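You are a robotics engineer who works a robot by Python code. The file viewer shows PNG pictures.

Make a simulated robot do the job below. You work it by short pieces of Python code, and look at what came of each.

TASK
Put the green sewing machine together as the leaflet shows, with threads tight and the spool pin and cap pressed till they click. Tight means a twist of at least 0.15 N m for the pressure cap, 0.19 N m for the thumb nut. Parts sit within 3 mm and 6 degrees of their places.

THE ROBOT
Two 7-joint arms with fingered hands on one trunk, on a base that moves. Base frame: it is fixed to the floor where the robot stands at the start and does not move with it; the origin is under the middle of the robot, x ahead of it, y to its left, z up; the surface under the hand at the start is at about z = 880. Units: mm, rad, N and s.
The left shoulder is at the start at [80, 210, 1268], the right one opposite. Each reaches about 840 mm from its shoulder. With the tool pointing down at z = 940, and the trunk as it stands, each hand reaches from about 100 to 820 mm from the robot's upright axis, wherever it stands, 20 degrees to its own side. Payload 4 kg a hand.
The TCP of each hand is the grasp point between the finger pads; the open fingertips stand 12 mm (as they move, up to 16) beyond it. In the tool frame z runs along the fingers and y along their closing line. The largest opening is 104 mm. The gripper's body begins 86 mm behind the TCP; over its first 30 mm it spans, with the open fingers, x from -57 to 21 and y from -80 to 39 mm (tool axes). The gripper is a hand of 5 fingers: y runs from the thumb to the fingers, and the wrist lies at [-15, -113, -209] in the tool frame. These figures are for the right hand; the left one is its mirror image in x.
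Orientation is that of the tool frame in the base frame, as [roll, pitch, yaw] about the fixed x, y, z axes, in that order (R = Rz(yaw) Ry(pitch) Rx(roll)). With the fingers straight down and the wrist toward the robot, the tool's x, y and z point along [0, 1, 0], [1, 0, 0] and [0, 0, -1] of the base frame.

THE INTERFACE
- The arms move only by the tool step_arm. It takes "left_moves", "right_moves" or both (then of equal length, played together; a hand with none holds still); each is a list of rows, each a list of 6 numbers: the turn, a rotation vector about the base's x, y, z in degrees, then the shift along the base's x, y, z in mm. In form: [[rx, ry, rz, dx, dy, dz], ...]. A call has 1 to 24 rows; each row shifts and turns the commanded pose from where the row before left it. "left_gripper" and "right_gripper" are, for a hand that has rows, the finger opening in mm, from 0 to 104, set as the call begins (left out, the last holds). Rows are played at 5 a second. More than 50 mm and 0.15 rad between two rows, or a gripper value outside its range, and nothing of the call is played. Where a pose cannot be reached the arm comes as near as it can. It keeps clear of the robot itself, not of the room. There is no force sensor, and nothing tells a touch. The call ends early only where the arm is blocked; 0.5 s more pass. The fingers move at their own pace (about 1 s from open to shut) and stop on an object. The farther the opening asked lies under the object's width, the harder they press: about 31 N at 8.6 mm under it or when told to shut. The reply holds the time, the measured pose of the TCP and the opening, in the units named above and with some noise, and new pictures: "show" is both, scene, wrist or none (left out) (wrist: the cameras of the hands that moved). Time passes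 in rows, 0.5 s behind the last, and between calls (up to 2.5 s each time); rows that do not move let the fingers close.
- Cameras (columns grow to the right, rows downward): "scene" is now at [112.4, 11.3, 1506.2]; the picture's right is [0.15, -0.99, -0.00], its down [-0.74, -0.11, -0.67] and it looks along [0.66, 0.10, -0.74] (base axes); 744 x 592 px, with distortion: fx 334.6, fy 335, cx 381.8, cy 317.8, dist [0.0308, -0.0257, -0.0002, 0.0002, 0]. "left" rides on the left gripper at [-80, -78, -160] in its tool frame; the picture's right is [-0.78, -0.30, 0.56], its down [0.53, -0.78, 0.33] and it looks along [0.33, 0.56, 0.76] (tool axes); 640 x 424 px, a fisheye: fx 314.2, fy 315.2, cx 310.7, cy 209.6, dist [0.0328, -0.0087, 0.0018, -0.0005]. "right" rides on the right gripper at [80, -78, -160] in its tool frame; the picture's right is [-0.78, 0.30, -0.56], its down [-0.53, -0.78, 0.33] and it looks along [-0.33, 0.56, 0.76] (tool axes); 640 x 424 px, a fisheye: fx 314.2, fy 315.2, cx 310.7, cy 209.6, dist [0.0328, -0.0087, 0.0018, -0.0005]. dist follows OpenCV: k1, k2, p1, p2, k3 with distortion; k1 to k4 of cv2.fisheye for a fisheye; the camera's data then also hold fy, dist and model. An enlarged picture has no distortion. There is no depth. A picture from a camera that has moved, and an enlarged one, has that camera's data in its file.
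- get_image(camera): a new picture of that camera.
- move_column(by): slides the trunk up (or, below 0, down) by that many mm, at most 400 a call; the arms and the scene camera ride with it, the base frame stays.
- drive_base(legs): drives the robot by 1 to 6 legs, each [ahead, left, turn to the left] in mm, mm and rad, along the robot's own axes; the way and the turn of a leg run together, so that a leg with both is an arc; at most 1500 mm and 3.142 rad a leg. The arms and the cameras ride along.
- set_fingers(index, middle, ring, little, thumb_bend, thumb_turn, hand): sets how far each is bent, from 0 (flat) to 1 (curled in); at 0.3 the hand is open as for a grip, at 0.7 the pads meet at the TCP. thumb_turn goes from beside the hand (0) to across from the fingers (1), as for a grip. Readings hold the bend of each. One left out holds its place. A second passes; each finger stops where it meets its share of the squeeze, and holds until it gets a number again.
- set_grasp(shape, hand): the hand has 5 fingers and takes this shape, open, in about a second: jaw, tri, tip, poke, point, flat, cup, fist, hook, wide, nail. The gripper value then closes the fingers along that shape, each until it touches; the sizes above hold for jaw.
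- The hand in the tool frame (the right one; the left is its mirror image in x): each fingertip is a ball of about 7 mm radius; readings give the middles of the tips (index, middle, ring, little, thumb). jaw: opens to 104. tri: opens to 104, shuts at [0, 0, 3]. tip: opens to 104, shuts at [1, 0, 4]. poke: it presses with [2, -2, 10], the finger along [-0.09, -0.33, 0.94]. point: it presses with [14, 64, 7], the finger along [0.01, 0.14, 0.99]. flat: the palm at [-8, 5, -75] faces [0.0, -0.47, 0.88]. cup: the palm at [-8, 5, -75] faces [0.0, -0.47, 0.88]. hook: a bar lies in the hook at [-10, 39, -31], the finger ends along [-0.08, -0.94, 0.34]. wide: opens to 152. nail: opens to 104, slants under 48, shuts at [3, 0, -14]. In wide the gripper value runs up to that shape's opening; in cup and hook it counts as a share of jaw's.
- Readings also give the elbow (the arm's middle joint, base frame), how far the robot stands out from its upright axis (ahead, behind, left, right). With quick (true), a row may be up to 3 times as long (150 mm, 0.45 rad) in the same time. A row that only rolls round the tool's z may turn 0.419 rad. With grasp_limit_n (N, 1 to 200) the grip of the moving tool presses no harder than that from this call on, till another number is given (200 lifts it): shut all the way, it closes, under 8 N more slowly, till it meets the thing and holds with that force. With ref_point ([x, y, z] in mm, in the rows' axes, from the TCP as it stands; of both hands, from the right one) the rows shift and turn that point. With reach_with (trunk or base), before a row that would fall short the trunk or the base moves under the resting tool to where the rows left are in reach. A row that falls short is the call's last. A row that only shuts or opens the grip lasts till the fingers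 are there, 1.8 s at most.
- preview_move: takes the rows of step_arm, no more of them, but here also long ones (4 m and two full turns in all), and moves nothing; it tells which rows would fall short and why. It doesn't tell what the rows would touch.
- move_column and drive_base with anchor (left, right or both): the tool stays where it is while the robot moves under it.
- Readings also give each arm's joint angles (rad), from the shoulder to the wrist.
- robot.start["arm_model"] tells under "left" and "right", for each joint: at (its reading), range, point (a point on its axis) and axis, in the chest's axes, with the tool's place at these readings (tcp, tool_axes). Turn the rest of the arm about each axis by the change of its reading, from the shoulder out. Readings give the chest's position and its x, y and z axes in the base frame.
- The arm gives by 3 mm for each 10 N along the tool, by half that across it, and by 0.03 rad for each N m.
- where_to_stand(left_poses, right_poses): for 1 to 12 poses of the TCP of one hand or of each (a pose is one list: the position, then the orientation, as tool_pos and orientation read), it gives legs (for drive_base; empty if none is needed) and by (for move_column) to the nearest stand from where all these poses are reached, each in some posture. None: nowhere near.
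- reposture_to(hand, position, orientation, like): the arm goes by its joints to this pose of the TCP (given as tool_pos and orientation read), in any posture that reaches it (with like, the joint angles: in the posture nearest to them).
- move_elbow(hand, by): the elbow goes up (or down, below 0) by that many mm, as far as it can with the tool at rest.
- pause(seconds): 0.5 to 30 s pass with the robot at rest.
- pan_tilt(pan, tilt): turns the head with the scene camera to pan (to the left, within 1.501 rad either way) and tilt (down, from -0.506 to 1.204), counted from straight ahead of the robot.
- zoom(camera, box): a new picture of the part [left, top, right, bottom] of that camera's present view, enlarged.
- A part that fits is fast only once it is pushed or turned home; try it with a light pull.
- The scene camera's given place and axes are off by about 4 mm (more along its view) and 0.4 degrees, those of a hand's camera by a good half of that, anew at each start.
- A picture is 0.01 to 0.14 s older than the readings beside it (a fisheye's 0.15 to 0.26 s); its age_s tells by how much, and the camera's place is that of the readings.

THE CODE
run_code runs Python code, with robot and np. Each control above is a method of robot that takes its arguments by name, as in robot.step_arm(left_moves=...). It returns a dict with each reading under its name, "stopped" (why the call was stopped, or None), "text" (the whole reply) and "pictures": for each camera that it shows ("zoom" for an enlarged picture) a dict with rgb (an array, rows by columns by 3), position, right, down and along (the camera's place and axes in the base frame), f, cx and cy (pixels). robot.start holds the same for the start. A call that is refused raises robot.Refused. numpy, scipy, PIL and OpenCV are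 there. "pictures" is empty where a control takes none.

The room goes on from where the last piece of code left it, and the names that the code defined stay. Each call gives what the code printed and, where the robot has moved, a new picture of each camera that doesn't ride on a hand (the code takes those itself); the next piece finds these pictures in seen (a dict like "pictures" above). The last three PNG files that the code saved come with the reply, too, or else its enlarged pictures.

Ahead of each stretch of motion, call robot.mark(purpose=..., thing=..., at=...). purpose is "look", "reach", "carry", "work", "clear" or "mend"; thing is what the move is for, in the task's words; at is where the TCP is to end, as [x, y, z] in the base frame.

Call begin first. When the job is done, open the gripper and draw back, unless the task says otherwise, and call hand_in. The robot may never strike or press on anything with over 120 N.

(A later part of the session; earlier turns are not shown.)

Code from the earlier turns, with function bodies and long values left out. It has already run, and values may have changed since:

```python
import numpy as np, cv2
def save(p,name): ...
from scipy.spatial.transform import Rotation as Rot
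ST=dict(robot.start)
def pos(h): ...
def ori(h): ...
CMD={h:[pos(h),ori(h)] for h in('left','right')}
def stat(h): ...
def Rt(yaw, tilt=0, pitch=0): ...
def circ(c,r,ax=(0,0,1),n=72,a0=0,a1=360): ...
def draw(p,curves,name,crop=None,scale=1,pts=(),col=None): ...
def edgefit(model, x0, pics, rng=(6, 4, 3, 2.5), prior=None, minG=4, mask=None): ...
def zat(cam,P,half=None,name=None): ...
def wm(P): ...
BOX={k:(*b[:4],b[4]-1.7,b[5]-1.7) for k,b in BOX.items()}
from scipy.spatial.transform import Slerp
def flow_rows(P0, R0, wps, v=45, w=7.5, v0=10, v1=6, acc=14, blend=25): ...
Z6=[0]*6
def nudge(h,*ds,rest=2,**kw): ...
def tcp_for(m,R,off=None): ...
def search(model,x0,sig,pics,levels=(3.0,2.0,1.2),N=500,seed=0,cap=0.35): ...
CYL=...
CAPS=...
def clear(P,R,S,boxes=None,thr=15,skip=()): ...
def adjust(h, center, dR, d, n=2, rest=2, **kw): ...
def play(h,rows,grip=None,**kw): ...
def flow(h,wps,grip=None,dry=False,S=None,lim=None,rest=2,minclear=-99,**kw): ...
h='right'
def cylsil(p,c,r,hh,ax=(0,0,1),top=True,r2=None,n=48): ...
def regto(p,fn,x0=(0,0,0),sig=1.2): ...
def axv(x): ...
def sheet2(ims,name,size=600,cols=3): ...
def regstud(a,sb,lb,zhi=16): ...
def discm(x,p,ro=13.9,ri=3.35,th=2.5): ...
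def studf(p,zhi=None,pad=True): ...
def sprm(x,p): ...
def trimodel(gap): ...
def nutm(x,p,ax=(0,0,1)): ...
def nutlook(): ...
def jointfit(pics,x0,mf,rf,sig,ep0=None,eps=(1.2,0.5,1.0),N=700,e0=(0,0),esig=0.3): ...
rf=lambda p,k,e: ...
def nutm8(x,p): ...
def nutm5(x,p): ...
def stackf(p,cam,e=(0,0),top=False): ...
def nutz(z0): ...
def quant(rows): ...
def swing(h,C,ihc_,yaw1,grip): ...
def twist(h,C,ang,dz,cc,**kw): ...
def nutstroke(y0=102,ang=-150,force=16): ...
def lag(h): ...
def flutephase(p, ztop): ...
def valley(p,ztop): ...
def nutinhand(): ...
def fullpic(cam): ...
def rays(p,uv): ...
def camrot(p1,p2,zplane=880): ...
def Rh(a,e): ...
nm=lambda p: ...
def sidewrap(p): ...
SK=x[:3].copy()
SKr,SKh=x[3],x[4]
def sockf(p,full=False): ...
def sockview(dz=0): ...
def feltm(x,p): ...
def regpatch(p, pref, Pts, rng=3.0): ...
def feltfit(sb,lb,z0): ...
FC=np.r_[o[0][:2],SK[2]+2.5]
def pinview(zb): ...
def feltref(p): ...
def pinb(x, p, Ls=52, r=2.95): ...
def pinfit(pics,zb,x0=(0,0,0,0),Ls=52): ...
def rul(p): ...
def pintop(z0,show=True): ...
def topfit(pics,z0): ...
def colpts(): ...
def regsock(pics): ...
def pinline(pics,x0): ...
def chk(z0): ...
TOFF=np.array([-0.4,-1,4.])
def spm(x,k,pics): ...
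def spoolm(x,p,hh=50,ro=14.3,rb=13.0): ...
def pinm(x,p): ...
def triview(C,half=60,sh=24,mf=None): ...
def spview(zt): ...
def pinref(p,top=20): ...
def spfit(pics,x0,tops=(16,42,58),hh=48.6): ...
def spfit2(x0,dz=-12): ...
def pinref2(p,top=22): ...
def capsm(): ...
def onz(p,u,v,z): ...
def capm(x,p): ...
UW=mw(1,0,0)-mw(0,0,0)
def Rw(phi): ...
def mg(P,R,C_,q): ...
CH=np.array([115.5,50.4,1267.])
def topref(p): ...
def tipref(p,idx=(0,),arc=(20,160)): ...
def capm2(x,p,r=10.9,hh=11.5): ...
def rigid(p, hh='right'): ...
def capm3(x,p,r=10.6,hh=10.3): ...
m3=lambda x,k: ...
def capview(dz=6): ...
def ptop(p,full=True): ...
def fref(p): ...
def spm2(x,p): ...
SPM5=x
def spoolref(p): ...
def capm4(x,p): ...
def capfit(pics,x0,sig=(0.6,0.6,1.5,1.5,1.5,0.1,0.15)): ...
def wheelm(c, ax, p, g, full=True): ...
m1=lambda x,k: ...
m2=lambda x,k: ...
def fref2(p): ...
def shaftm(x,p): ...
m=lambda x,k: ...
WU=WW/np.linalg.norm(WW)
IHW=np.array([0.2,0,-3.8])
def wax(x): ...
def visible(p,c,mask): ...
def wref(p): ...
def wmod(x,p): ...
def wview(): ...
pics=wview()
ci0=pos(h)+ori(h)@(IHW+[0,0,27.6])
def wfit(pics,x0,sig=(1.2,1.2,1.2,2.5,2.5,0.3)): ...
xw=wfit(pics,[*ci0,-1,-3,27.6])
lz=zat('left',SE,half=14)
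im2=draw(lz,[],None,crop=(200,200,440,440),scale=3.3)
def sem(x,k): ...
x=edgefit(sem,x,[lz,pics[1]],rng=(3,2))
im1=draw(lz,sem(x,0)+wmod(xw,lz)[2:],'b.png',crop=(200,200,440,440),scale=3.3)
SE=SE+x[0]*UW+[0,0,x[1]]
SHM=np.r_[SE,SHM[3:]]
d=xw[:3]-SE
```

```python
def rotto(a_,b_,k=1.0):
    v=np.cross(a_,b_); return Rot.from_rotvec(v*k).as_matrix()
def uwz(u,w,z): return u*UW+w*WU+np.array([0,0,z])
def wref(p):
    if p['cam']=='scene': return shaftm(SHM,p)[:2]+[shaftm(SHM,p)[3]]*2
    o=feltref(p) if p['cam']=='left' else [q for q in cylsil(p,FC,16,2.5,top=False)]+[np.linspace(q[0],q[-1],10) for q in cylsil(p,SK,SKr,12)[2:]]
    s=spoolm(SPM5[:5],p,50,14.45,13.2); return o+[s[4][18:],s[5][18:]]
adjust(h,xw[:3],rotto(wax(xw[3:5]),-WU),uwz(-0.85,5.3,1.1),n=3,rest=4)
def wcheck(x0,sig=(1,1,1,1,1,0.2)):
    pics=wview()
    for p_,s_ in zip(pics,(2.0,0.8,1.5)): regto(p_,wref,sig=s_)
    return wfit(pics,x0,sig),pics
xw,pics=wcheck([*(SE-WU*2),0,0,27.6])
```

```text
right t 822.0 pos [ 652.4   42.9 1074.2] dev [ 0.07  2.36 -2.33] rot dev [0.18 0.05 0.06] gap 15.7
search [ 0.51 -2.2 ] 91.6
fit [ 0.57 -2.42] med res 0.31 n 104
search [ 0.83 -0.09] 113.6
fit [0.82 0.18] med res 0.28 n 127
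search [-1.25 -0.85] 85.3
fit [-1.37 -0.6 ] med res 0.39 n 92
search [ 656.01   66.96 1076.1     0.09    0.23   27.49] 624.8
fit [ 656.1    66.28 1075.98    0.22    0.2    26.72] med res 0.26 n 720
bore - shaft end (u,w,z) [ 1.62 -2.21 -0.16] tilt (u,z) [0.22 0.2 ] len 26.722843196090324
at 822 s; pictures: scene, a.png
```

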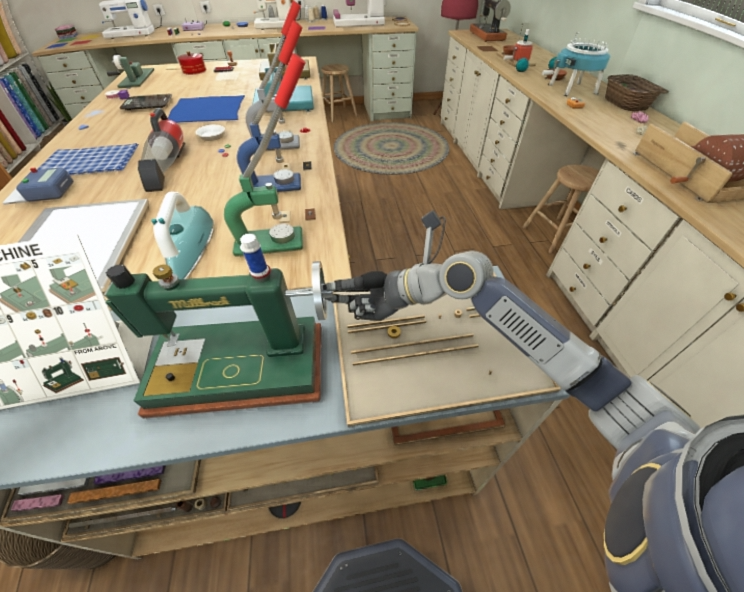

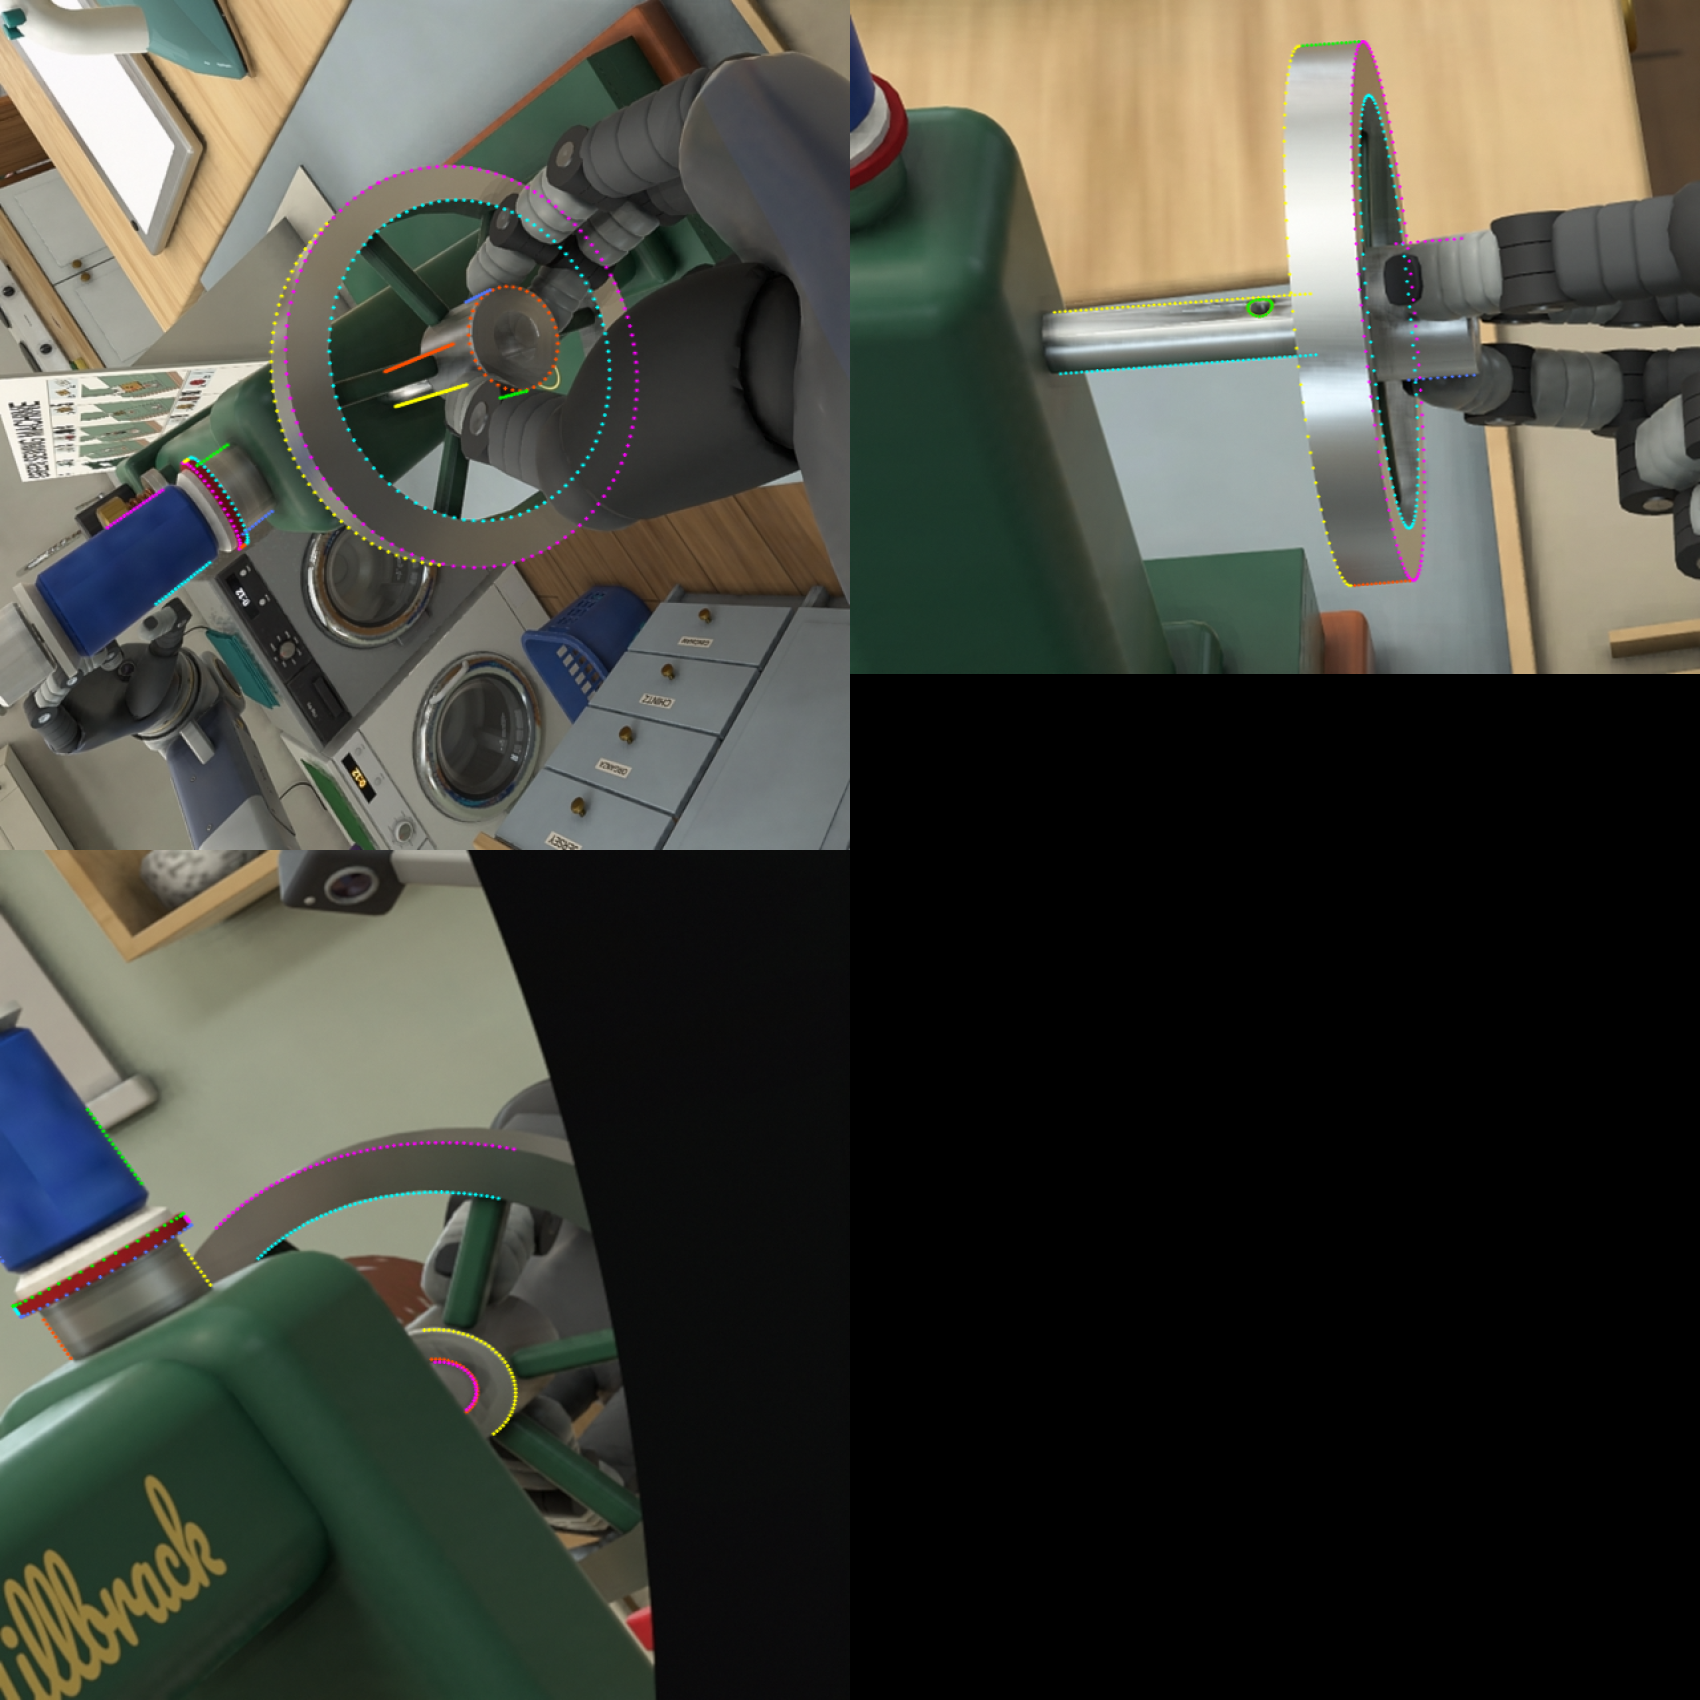

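```python
def wfit(pics,x0,sig=(1.2,1.2,1.2,2.5,2.5,0.3)):
    m=lambda x,k:wmod(np.r_[x[:5],27.5],pics[k]); x=search(m,x0[:5],sig[:5],pics,N=500); x=edgefit(m,x,pics,rng=(3,2))
    d=x[:3]-SE; print('bore - shaft end (u,w,z)',np.round([d@UW,d@WU,d[2]],2),'tilt (u,z)',x[3:5])
    lz=zat('left',SE,half=14); lz['ep']=pics[2]['ep']
    sheet2([draw(p_,m(x,k)+wref(p_),None) for k,p_ in enumerate(pics[:2])]+[draw(lz,wmod(np.r_[x,27.5],lz)[2:3],None,crop=(200,200,440,440),scale=3)],'a.png',size=640); return x
nudge(h,uwz(-1.3,0.3,0.1),rest=4)
xw,pics=wcheck([*(SE-WU*1.3),0,0,27.6])
```

```text
right t 823.1 pos [ 652.4   44.1 1074.5] dev [ 1.34  3.14 -2.13] rot dev [0.18 0.05 0.06] gap 17.0
search [ 0.27 -2.7 ] 92.3
fit [ 0.52 -2.68] med res 0.35 n 102
search [ 0.48 -0.23] 111.2
fit [0.28 0.01] med res 0.48 n 118
search [-1.17 -0.77] 86.5
fit [-1.39 -0.59] med res 0.37 n 96
search [ 654.83   67.84 1076.06    0.77   -0.61] 624.5
fit [ 655.05   67.84 1075.84    0.64   -0.57] med res 0.28 n 702
bore - shaft end (u,w,z) [ 0.42 -0.75 -0.3 ] tilt (u,z) [ 0.64 -0.57]
at 823 s; pictures: scene, a.png
```

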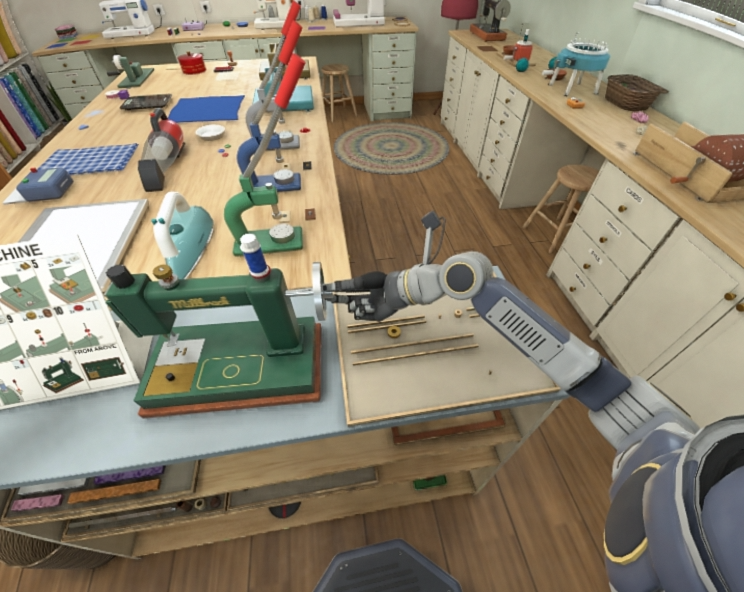

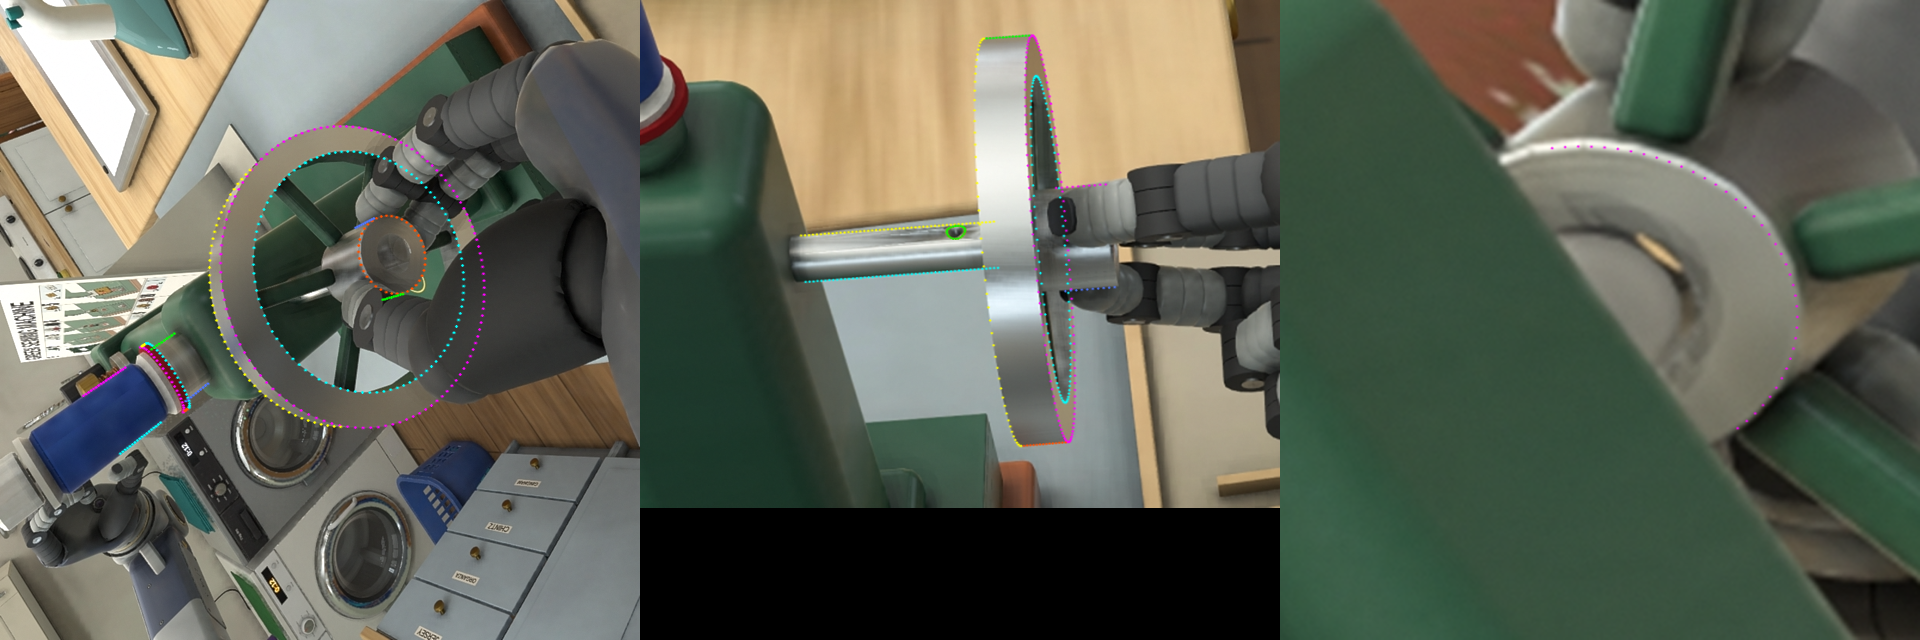

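```python
nudge(h,uwz(-0.3,1.5,0.25),uwz(0,2.0,0),uwz(0,3,0),rest=4)
def wref(p):
    if p['cam']=='scene':
        s=shaftm(SHM,p); n=int(np.clip(WREF_N,0,44)); return [s[0][n:],s[1][n:],cylsil(p,FC,16,2.5,top=False)[0],cylsil(p,FC,16,2.5,top=False)[1]]
    o=feltref(p) if p['cam']=='left' else [q for q in cylsil(p,FC,16,2.5,top=False)]+[np.linspace(q[0],q[-1],10) for q in cylsil(p,SK,SKr,12)[2:]]
    s=spoolm(SPM5[:5],p,50,14.45,13.2); return o+[s[4][18:],s[5][18:]]
WREF_N=14
xw,pics=wcheck([*(SE+WU*4),0.3,-0.3,27.6],sig=(0.7,2,0.7,1,1))
```

```text
right t 825.2 pos [ 653.    49.7 1075.4] dev [ 1.59  2.24 -1.48] rot dev [0.05 0.18 0.14] gap 16.2
search [ 1.07 -2.64] 93.4
fit [ 1.  -2.9] med res 0.32 n 105
search [0.54 2.5 ] 95.4
fit [0.4  2.58] med res 0.42 n 82
search [-1.02 -0.6 ] 86.9
fit [-1.26 -0.5 ] med res 0.41 n 99
search [ 655.22   73.11 1076.23    0.11   -0.12] 529.4
fit [ 655.33   73.43 1076.32    0.15   -0.58] med res 0.36 n 597
bore - shaft end (u,w,z) [0.15 4.84 0.18] tilt (u,z) [ 0.15 -0.58]
at 825 s; pictures: scene, a.png
```

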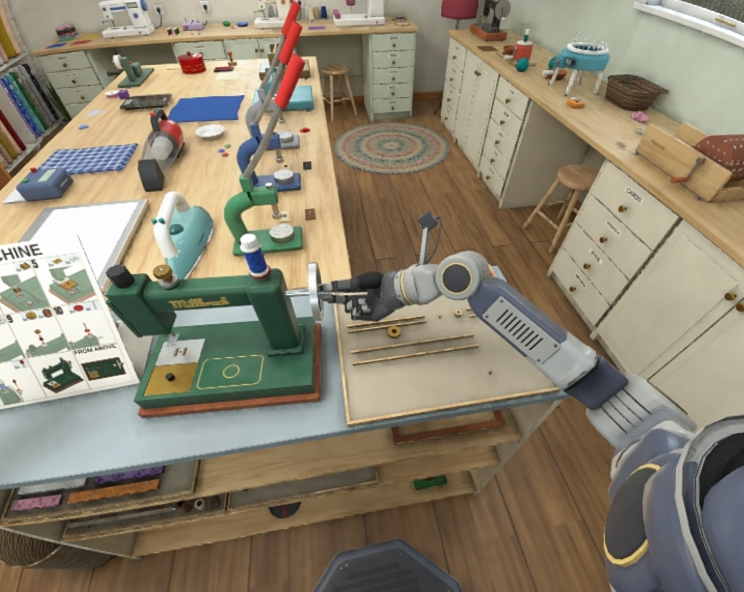

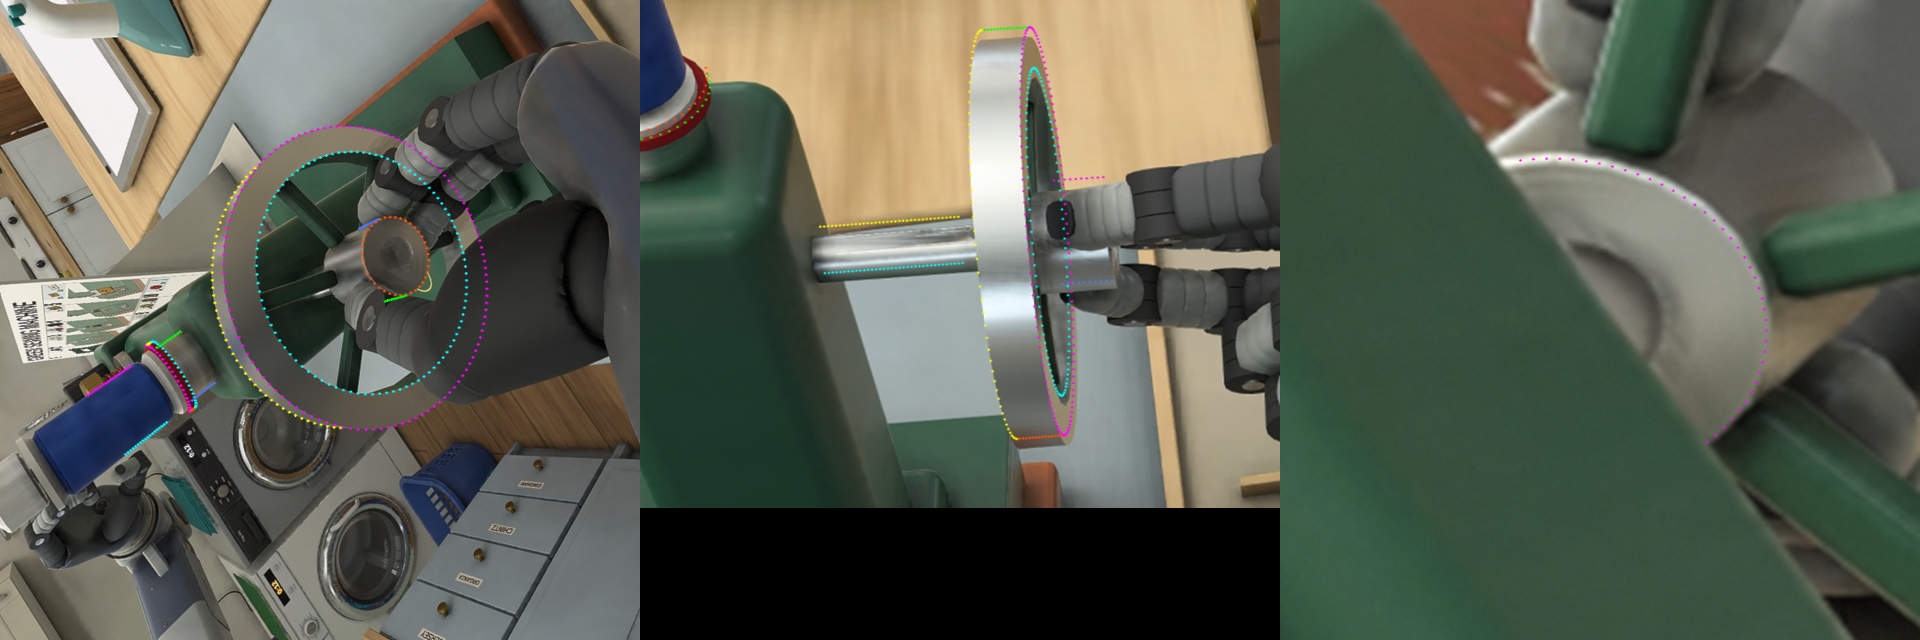

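```python
robot.mark(purpose='carry',thing='hand wheel',at=[658,100,1076])
nudge(h,*[uwz(0,w_,0) for w_ in (5,8,9,9,8,5)],rest=4)
def wref(p):
    if p['cam']=='scene': return [cylsil(p,FC,16,2.5,top=False)[0],cylsil(p,FC,16,2.5,top=False)[1]]+[np.linspace(q[0],q[-1],12) for q in spoolm(SPM5[:5],p,50,14.45,13.2)[4:6]]
    o=feltref(p) if p['cam']=='left' else [q for q in cylsil(p,FC,16,2.5,top=False)]+[np.linspace(q[0],q[-1],10) for q in cylsil(p,SK,SKr,12)[2:]]
    s=spoolm(SPM5[:5],p,50,14.45,13.2); return o+[s[4][18:],s[5][18:]]
def wcheck(x0,sig=(1,1,1,1,1,0.2)):
    c=pos(h)+ori(h)@[0,0,18]; pics=zat('right',c+WU*4,half=140),zat('scene',c+WU*4+[0,0,8],half=50),zat('left',c+[0,0,25],half=36)
    for p_,s_ in zip(pics,(2.0,0.5,1.5)): regto(p_,wref,sig=s_)
    return wfit(pics,x0,sig),pics
xw,pics=wcheck([*(SE+WU*48.5),0,0,27.6],sig=(0.5,2,0.5,1,1))
```

```text
right t 827.3 pos [ 657.4   94.1 1075.5] dev [ 1.65  2.86 -1.38] rot dev [ 0.23  0.04 -0.14] gap 16.4
search [ 0.83 -1.11] 92.0
fit [ 0.85 -1.5 ] med res 0.28 n 96
search [0.8  0.32] 66.2
fit [0.99 0.17] med res 0.46 n 58
search [-1.15 -0.66] 102.1
fit [-1.02 -0.54] med res 0.38 n 114
search [ 659.86  117.64 1076.12   -0.01   -0.5 ] 547.6
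fit [ 659.68  117.61 1076.12   -0.19   -0.27] med res 0.28 n 617
bore - shaft end (u,w,z) [ 0.12 49.23 -0.02] tilt (u,z) [-0.19 -0.27]
at 827 s; pictures: scene, a.png
```

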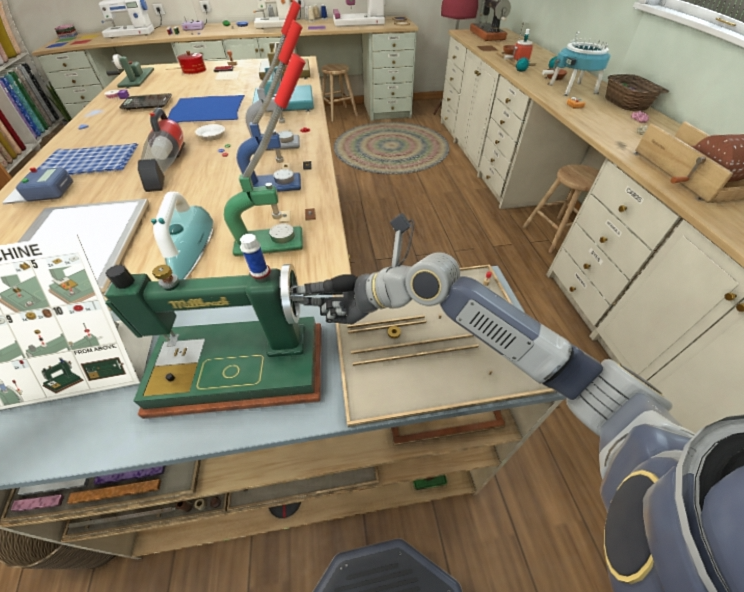

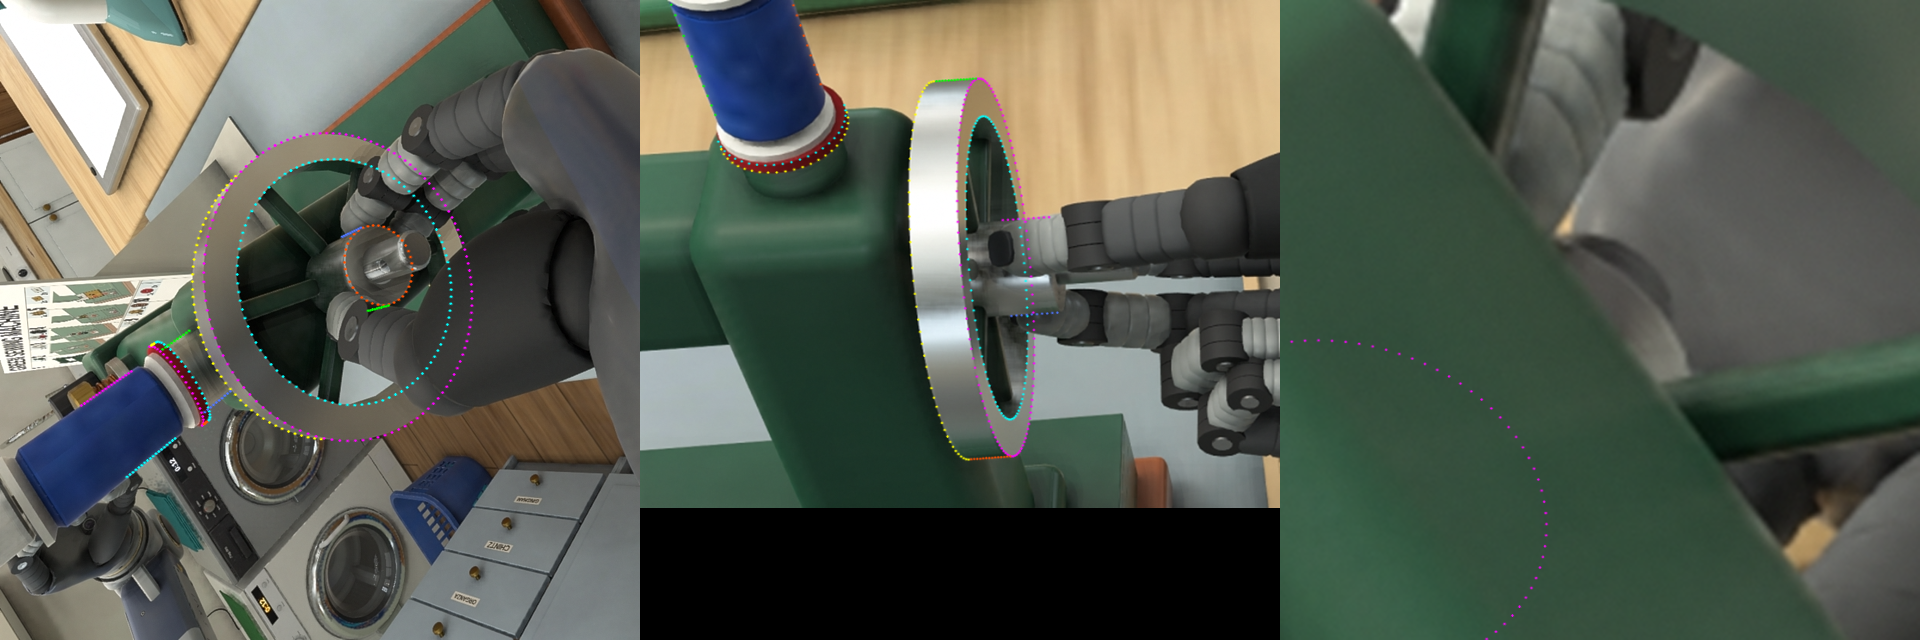

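```python
nudge(h,uwz(0,3.5,0),uwz(0,2.7,0),uwz(0,1.8,0),rest=4)
xw,pics=wcheck([*(SE+WU*55.5),0,0,27.6],sig=(0.4,1.2,0.4,0.7,0.7))
```

```text
right t 828.8 pos [ 656.4   97.3 1073.5] dev [-0.14 -1.91 -3.38] rot dev [ 0.34  0.08 -0.37] gap 16.4
search [ 1.83 -2.66] 91.4
fit [ 1.74 -3.13] med res 0.31 n 93
search [0.64 0.33] 65.7
fit [0.95 0.25] med res 0.44 n 57
search [-0.7  -1.11] 101.8
fit [-0.65 -1.02] med res 0.39 n 113
search [ 660.09  119.87 1075.9    -0.25    0.12] 535.3
fit [ 660.02  119.96 1075.95   -0.18    0.1 ] med res 0.28 n 607
bore - shaft end (u,w,z) [ 0.22 51.6  -0.19] tilt (u,z) [-0.18  0.1 ]
at 829 s; pictures: scene, a.png
```

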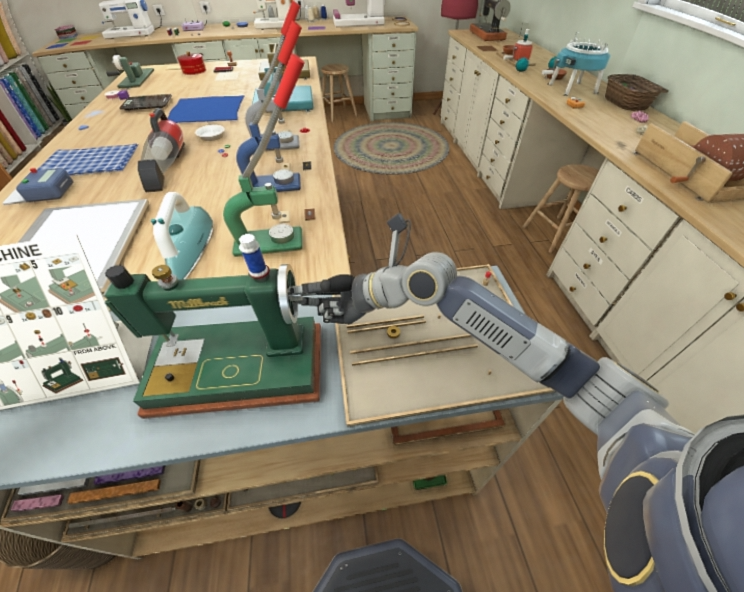

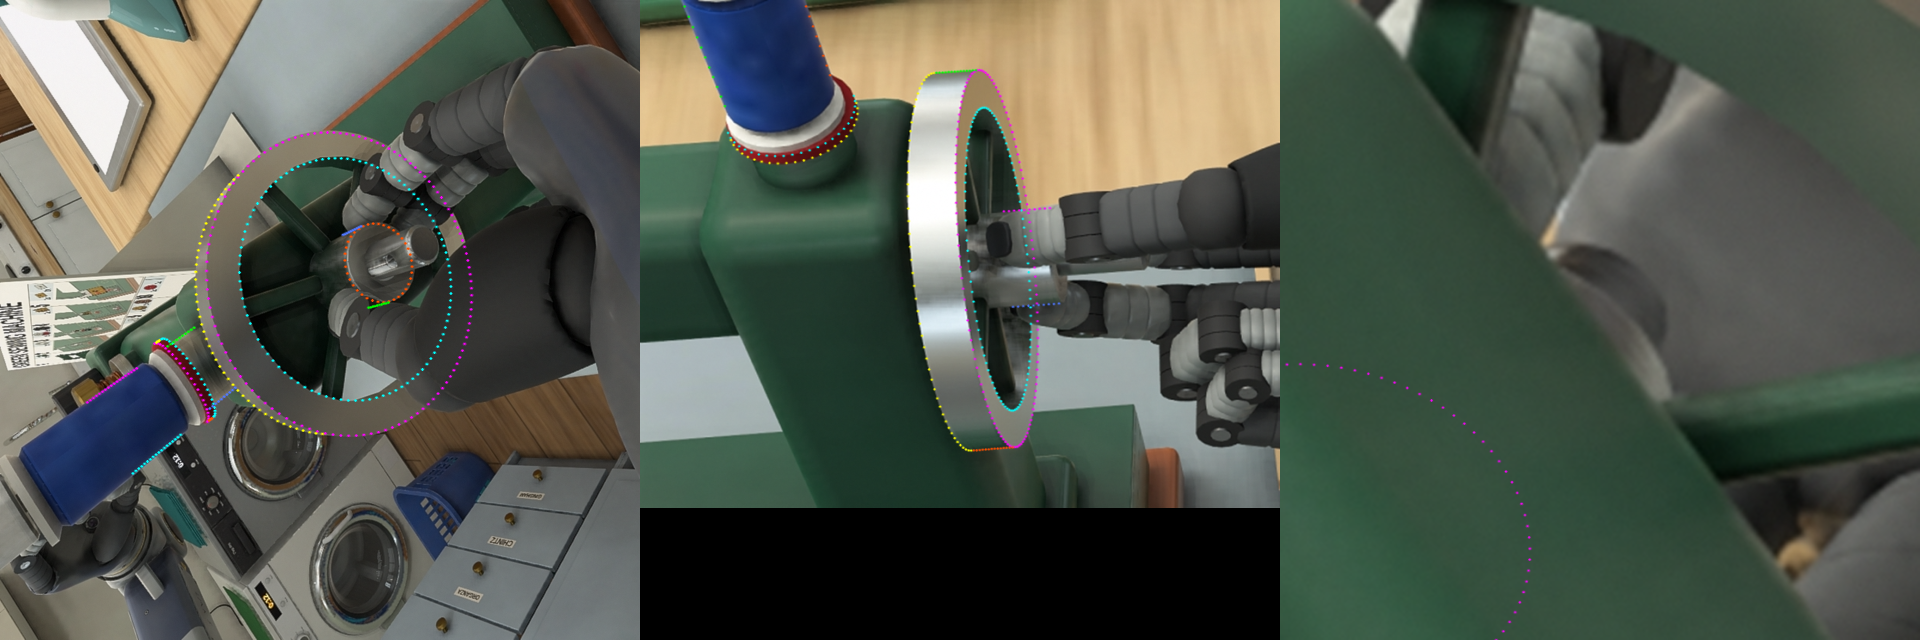

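```python
WHM=xw.copy()
robot.mark(purpose='clear',thing='hand wheel',at=[652,50,1076])
nudge(h,uwz(0,-4.6,0),rest=0)
r=play(h,[Z6],grip=42,grasp_limit_n=200); stat(h)
BOX['wheel']=(2.4-52,2.4+52,-252.7,-240.5,1024,1128.2); BOX['hubM']=(2.4-13,2.4+13,-268.1,-252,1063,1089.2); BOX['shaft']=(-3.5,8.3,-292.2,-240,1070.2,1082)
CO=np.array([674.2,-83.3,898.0]); R93=Rt(93,0)
CYL.pop('collar',None)
Pt=tcp_for(CO+[0,0,20],R93,TOFF)
sl=Slerp([0,1],Rot.from_matrix([CMD[h][1],R93])); print(np.degrees(Rot.from_matrix(R93@CMD[h][1].T).magnitude()))
wps=[(CMD[h][0]-WU*70,None),(Pt+[-5,15,70],R93),(Pt,R93)]
flow(h,wps,S=trimodel(42),dry=True)
rows,PP,RR=flow_rows(*CMD[h],wps); q=np.array(ST['right_joint angles'])
for P_,R_ in list(zip(PP,RR))[::3]:
    q,s=mg(P_,R_,CH,q); print(P_.round(0),s,q.round(2))
print(clear(tcp_for(CO-[0,0,1.5],R93,TOFF),R93,trimodel(35)))
z=zat('scene',CO,half=16); draw(z,[circ(CO,14.85),circ(CO,6.35)]+[np.linspace([*CAPS[k][0],894.2],[*CAPS[k][1],894.2],150) for k in('d2','d3')],'a.png')
```

```text
right t 829.5 pos [ 656.4   96.9 1073.5] dev [ 0.31  2.27 -3.38] rot dev [ 0.22 -0.02 -0.03] gap 16.5
right t 831.0 pos [ 656.1   96.2 1075.4] dev [ 0.01  1.57 -1.48] rot dev [ 0.19  0.1  -0.06] gap 42.1
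165.850412228953
rows 29 near {'wheel': (2.1, [8, 27, 4], 0), 'hubM': (2.0, [8, 27, 4], 0)} | every row is in reach
[ 656.   95. 1077.] ok0.93/6 [ 0.66  0.9  -1.28  1.61  1.28 -0.84  2.07]
[ 650.   31. 1076.] ok0.92/3 [ 0.82  0.79 -1.18  1.65  1.35 -1.02  1.88]
[ 652.   13. 1066.] ok0.94/5 [ 0.8   0.85 -1.16  1.47  1.6  -1.07  1.29]
[ 654.    1. 1054.] ok0.83/5 [ 0.72  0.92 -1.1   1.27  1.74 -1.18  0.77]
[ 657.  -12. 1043.] ok0.71/5 [ 0.63  1.   -1.06  1.09  1.81 -1.3   0.33]
[ 660.  -24. 1032.] ok0.60/5 [ 0.54  1.08 -1.04  0.95  1.83 -1.41 -0.08]
[ 662.  -36. 1021.] ok0.53/5 [ 0.48  1.14 -1.04  0.87  1.8  -1.48 -0.44]
[ 665.  -48. 1010.] ok0.49/5 [ 0.46  1.18 -1.05  0.87  1.73 -1.52 -0.76]
[667. -60. 998.] ok0.49/5 [ 0.48  1.18 -1.08  0.96  1.64 -1.52 -1.05]
[672. -77. 947.] ok0.55/5 [ 0.5   1.1  -1.11  0.96  1.55 -1.46 -1.31]
{'d2': (4.7, [-8, 24, 3])}
at 831 s; pictures: scene, a.png
```

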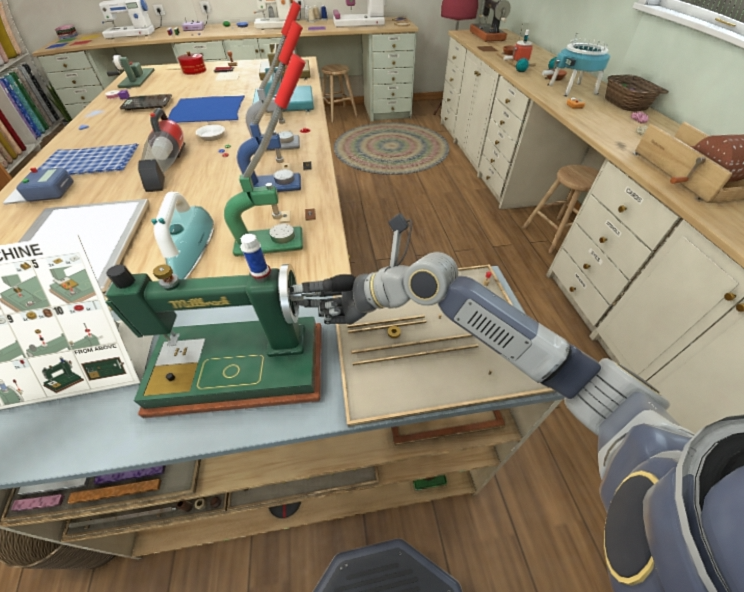

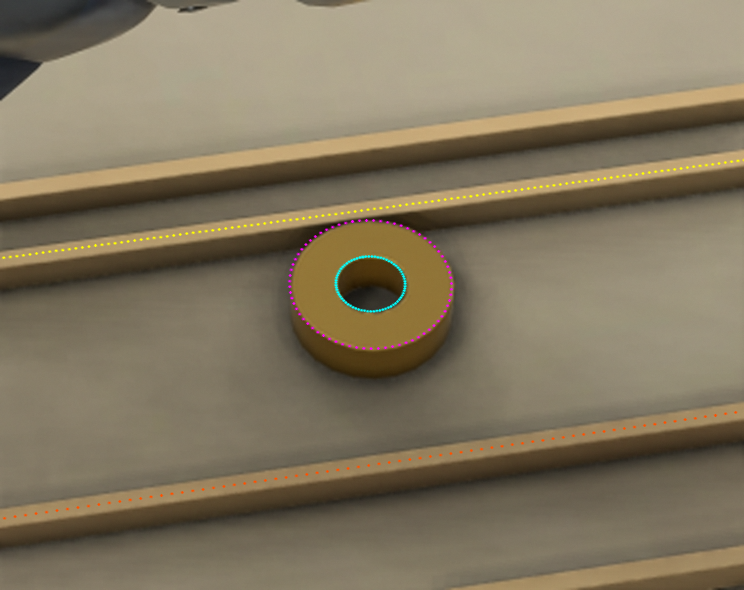

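```python
robot.mark(purpose='reach',thing='brass collar',at=[674,-82,900])
R90=Rt(90,0); Pt=tcp_for(CO+[0,0,17],R90,TOFF)-[-0.5,2,-1.5]
flow(h,[(CMD[h][0]-WU*70,None),(Pt+[-5,15,70],R90),(Pt,R90)],S=trimodel(42),rest=3,w=8.3,v=48)
a=zat('right',CO,half=55); sb=zat('scene',CO+[0,0,8],half=22)
def colm(x,p,ro=14.85,ri=6.35,th=8.4):
    ax=axv(x[3:5]) if len(x)>3 else np.array([0,0,1.]); c=np.array(x[:3]); s=cylsil(p,c,ro,th,ax,n=64); return [s[0],s[1],circ(c,ri,ax,n=36)]
def relfit(a,sb,x0,mf,idx=(0,1)):
    regto(a,lambda p:tipref(p,idx),sig=1.0); regto(sb,lambda p:tipref(p,(0,)),sig=1.2)
    m=lambda x,k:mf(x,(a,sb)[k]); x=search(m,x0,[1.2]*3,[a,sb],N=300); x=edgefit(m,x,[a,sb],rng=(3,2))
    sheet2([draw(p_,m(x,k)+tipref(p_,idx),None) for k,p_ in enumerate((a,sb))],'a.png',size=750); print('in tool',ori(h).T@(x-pos(h)),ST['right_fingertips']); return x
x=relfit(a,sb,CO,colm)
m=lambda x,k:colm(x,a); x1=edgefit(m,x,[a],rng=(3,2)); print('hand camera alone',ori(h).T@(x1-pos(h)))
wv=zat('scene',SE+WU*25,half=42); save(wv,'b.png')
```

```text
rows 26 near {'wheel': (2.1, [8, 27, 4], 0), 'hubM': (2.0, [8, 27, 4], 0)} | every row is in reach
right t 837.6 pos [675.5 -81.9 917.5] dev [ 1.2  2.4 -3. ] rot dev [-0.09  0.46 -0.03] gap 41.7
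elbow [410.7, -309.6, 1119.1] [0.527, 1.093, -1.199, 0.932, 1.595, -1.374, -1.321]
search [-2.4   0.37] 34.2
fit [-2.29  0.41] med res 0.41 n 37
search [-0.5  -0.72] 14.4
fit [-0.55 -0.47] med res 0.26 n 16
search [672.48 -83.02 899.79] 187.6
fit [672.5  -83.02 900.19] med res 0.72 n 191
in tool [ 2.87 -1.1  17.33] [[8.8, 27.6, 3.8], [-8.5, 28.3, 3.7], [-25.3, -7.4, -54.5], [-36.0, -7.7, -62.3], [-0.2, -29.2, 2.6]]
fit [673.33 -82.12 897.54] med res 0.37 n 126
hand camera alone [ 2.01 -0.19 19.97]
at 838 s; pictures: scene, a.png, b.png
```

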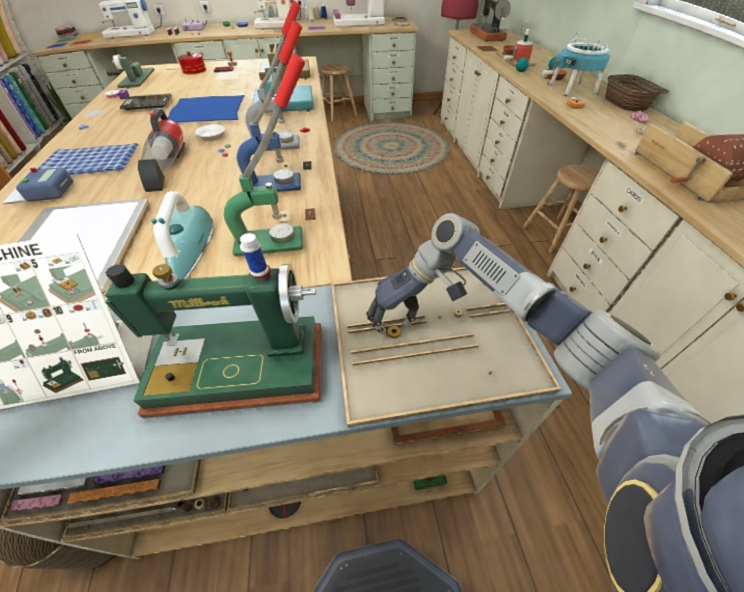

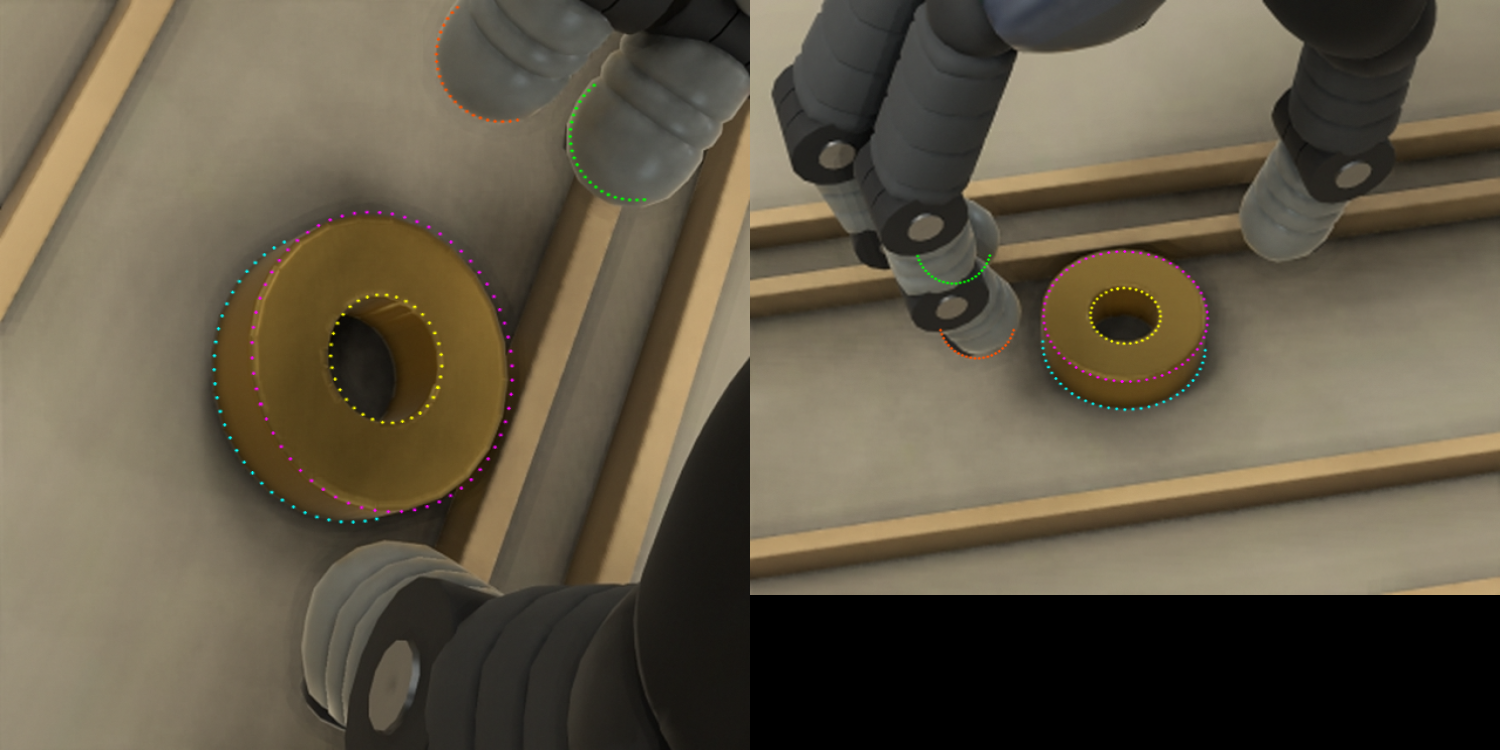

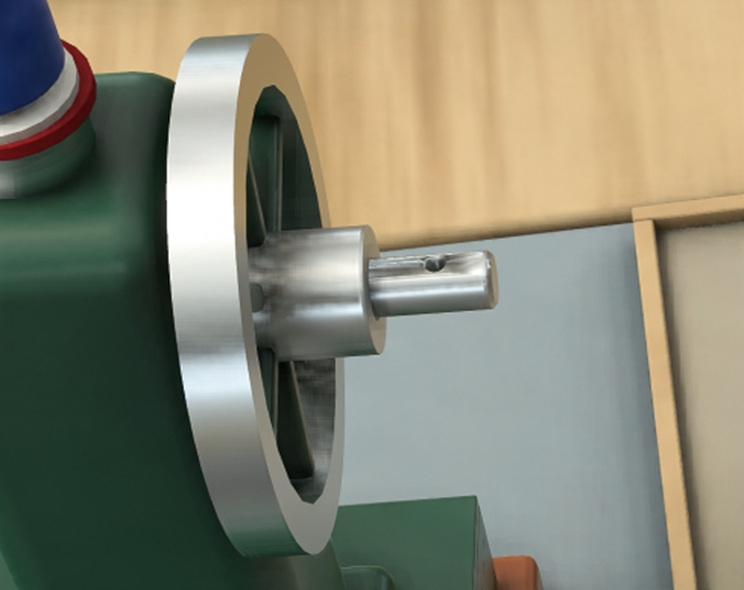

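```python
d=ori(h)@np.array([1.9,0.5,17.6]); print(d)
nudge(h,d*[0.6,0.6,0.3],d*[0.4,0.4,0.35],d*[0,0,0.22],d*[0,0,0.13],rest=3)
a=zat('right',CO,half=60); sb=zat('scene',CO+[0,0,4],half=22)
x=relfit(a,sb,pos(h)+ori(h)@[0,-0.7,2],colm)
m=lambda x,k:colm(x,a); x1=edgefit(m,x,[a],rng=(4,3,2)); print('hand camera alone',ori(h).T@(x1-pos(h)))
```

```text
[ -2.04   0.47 -17.59]
right t 839.2 pos [672.2 -81.9 900.7] dev [-0.06  1.93 -2.21] rot dev [-0.09  0.46 -0.03] gap 42.1
search [ 0.19 -0.5 ] 36.8
fit [ 0.29 -0.38] med res 0.25 n 32
search [-0.73 -0.4 ] 20.9
fit [-0.68 -0.31] med res 0.49 n 20
search [674.18 -82.79 898.09] 220.2
fit [673.95 -82.92 898.57] med res 0.4 n 258
in tool [-1.77 -1.01  2.11] [[8.8, 27.6, 3.8], [-8.5, 28.3, 3.7], [-25.3, -7.4, -54.5], [-36.0, -7.7, -62.3], [-0.2, -29.2, 2.6]]
fit [673.54 -83.29 899.39] med res 0.32 n 127
hand camera alone [-1.35 -1.39  1.3 ]
at 839 s; pictures: scene, a.png
```

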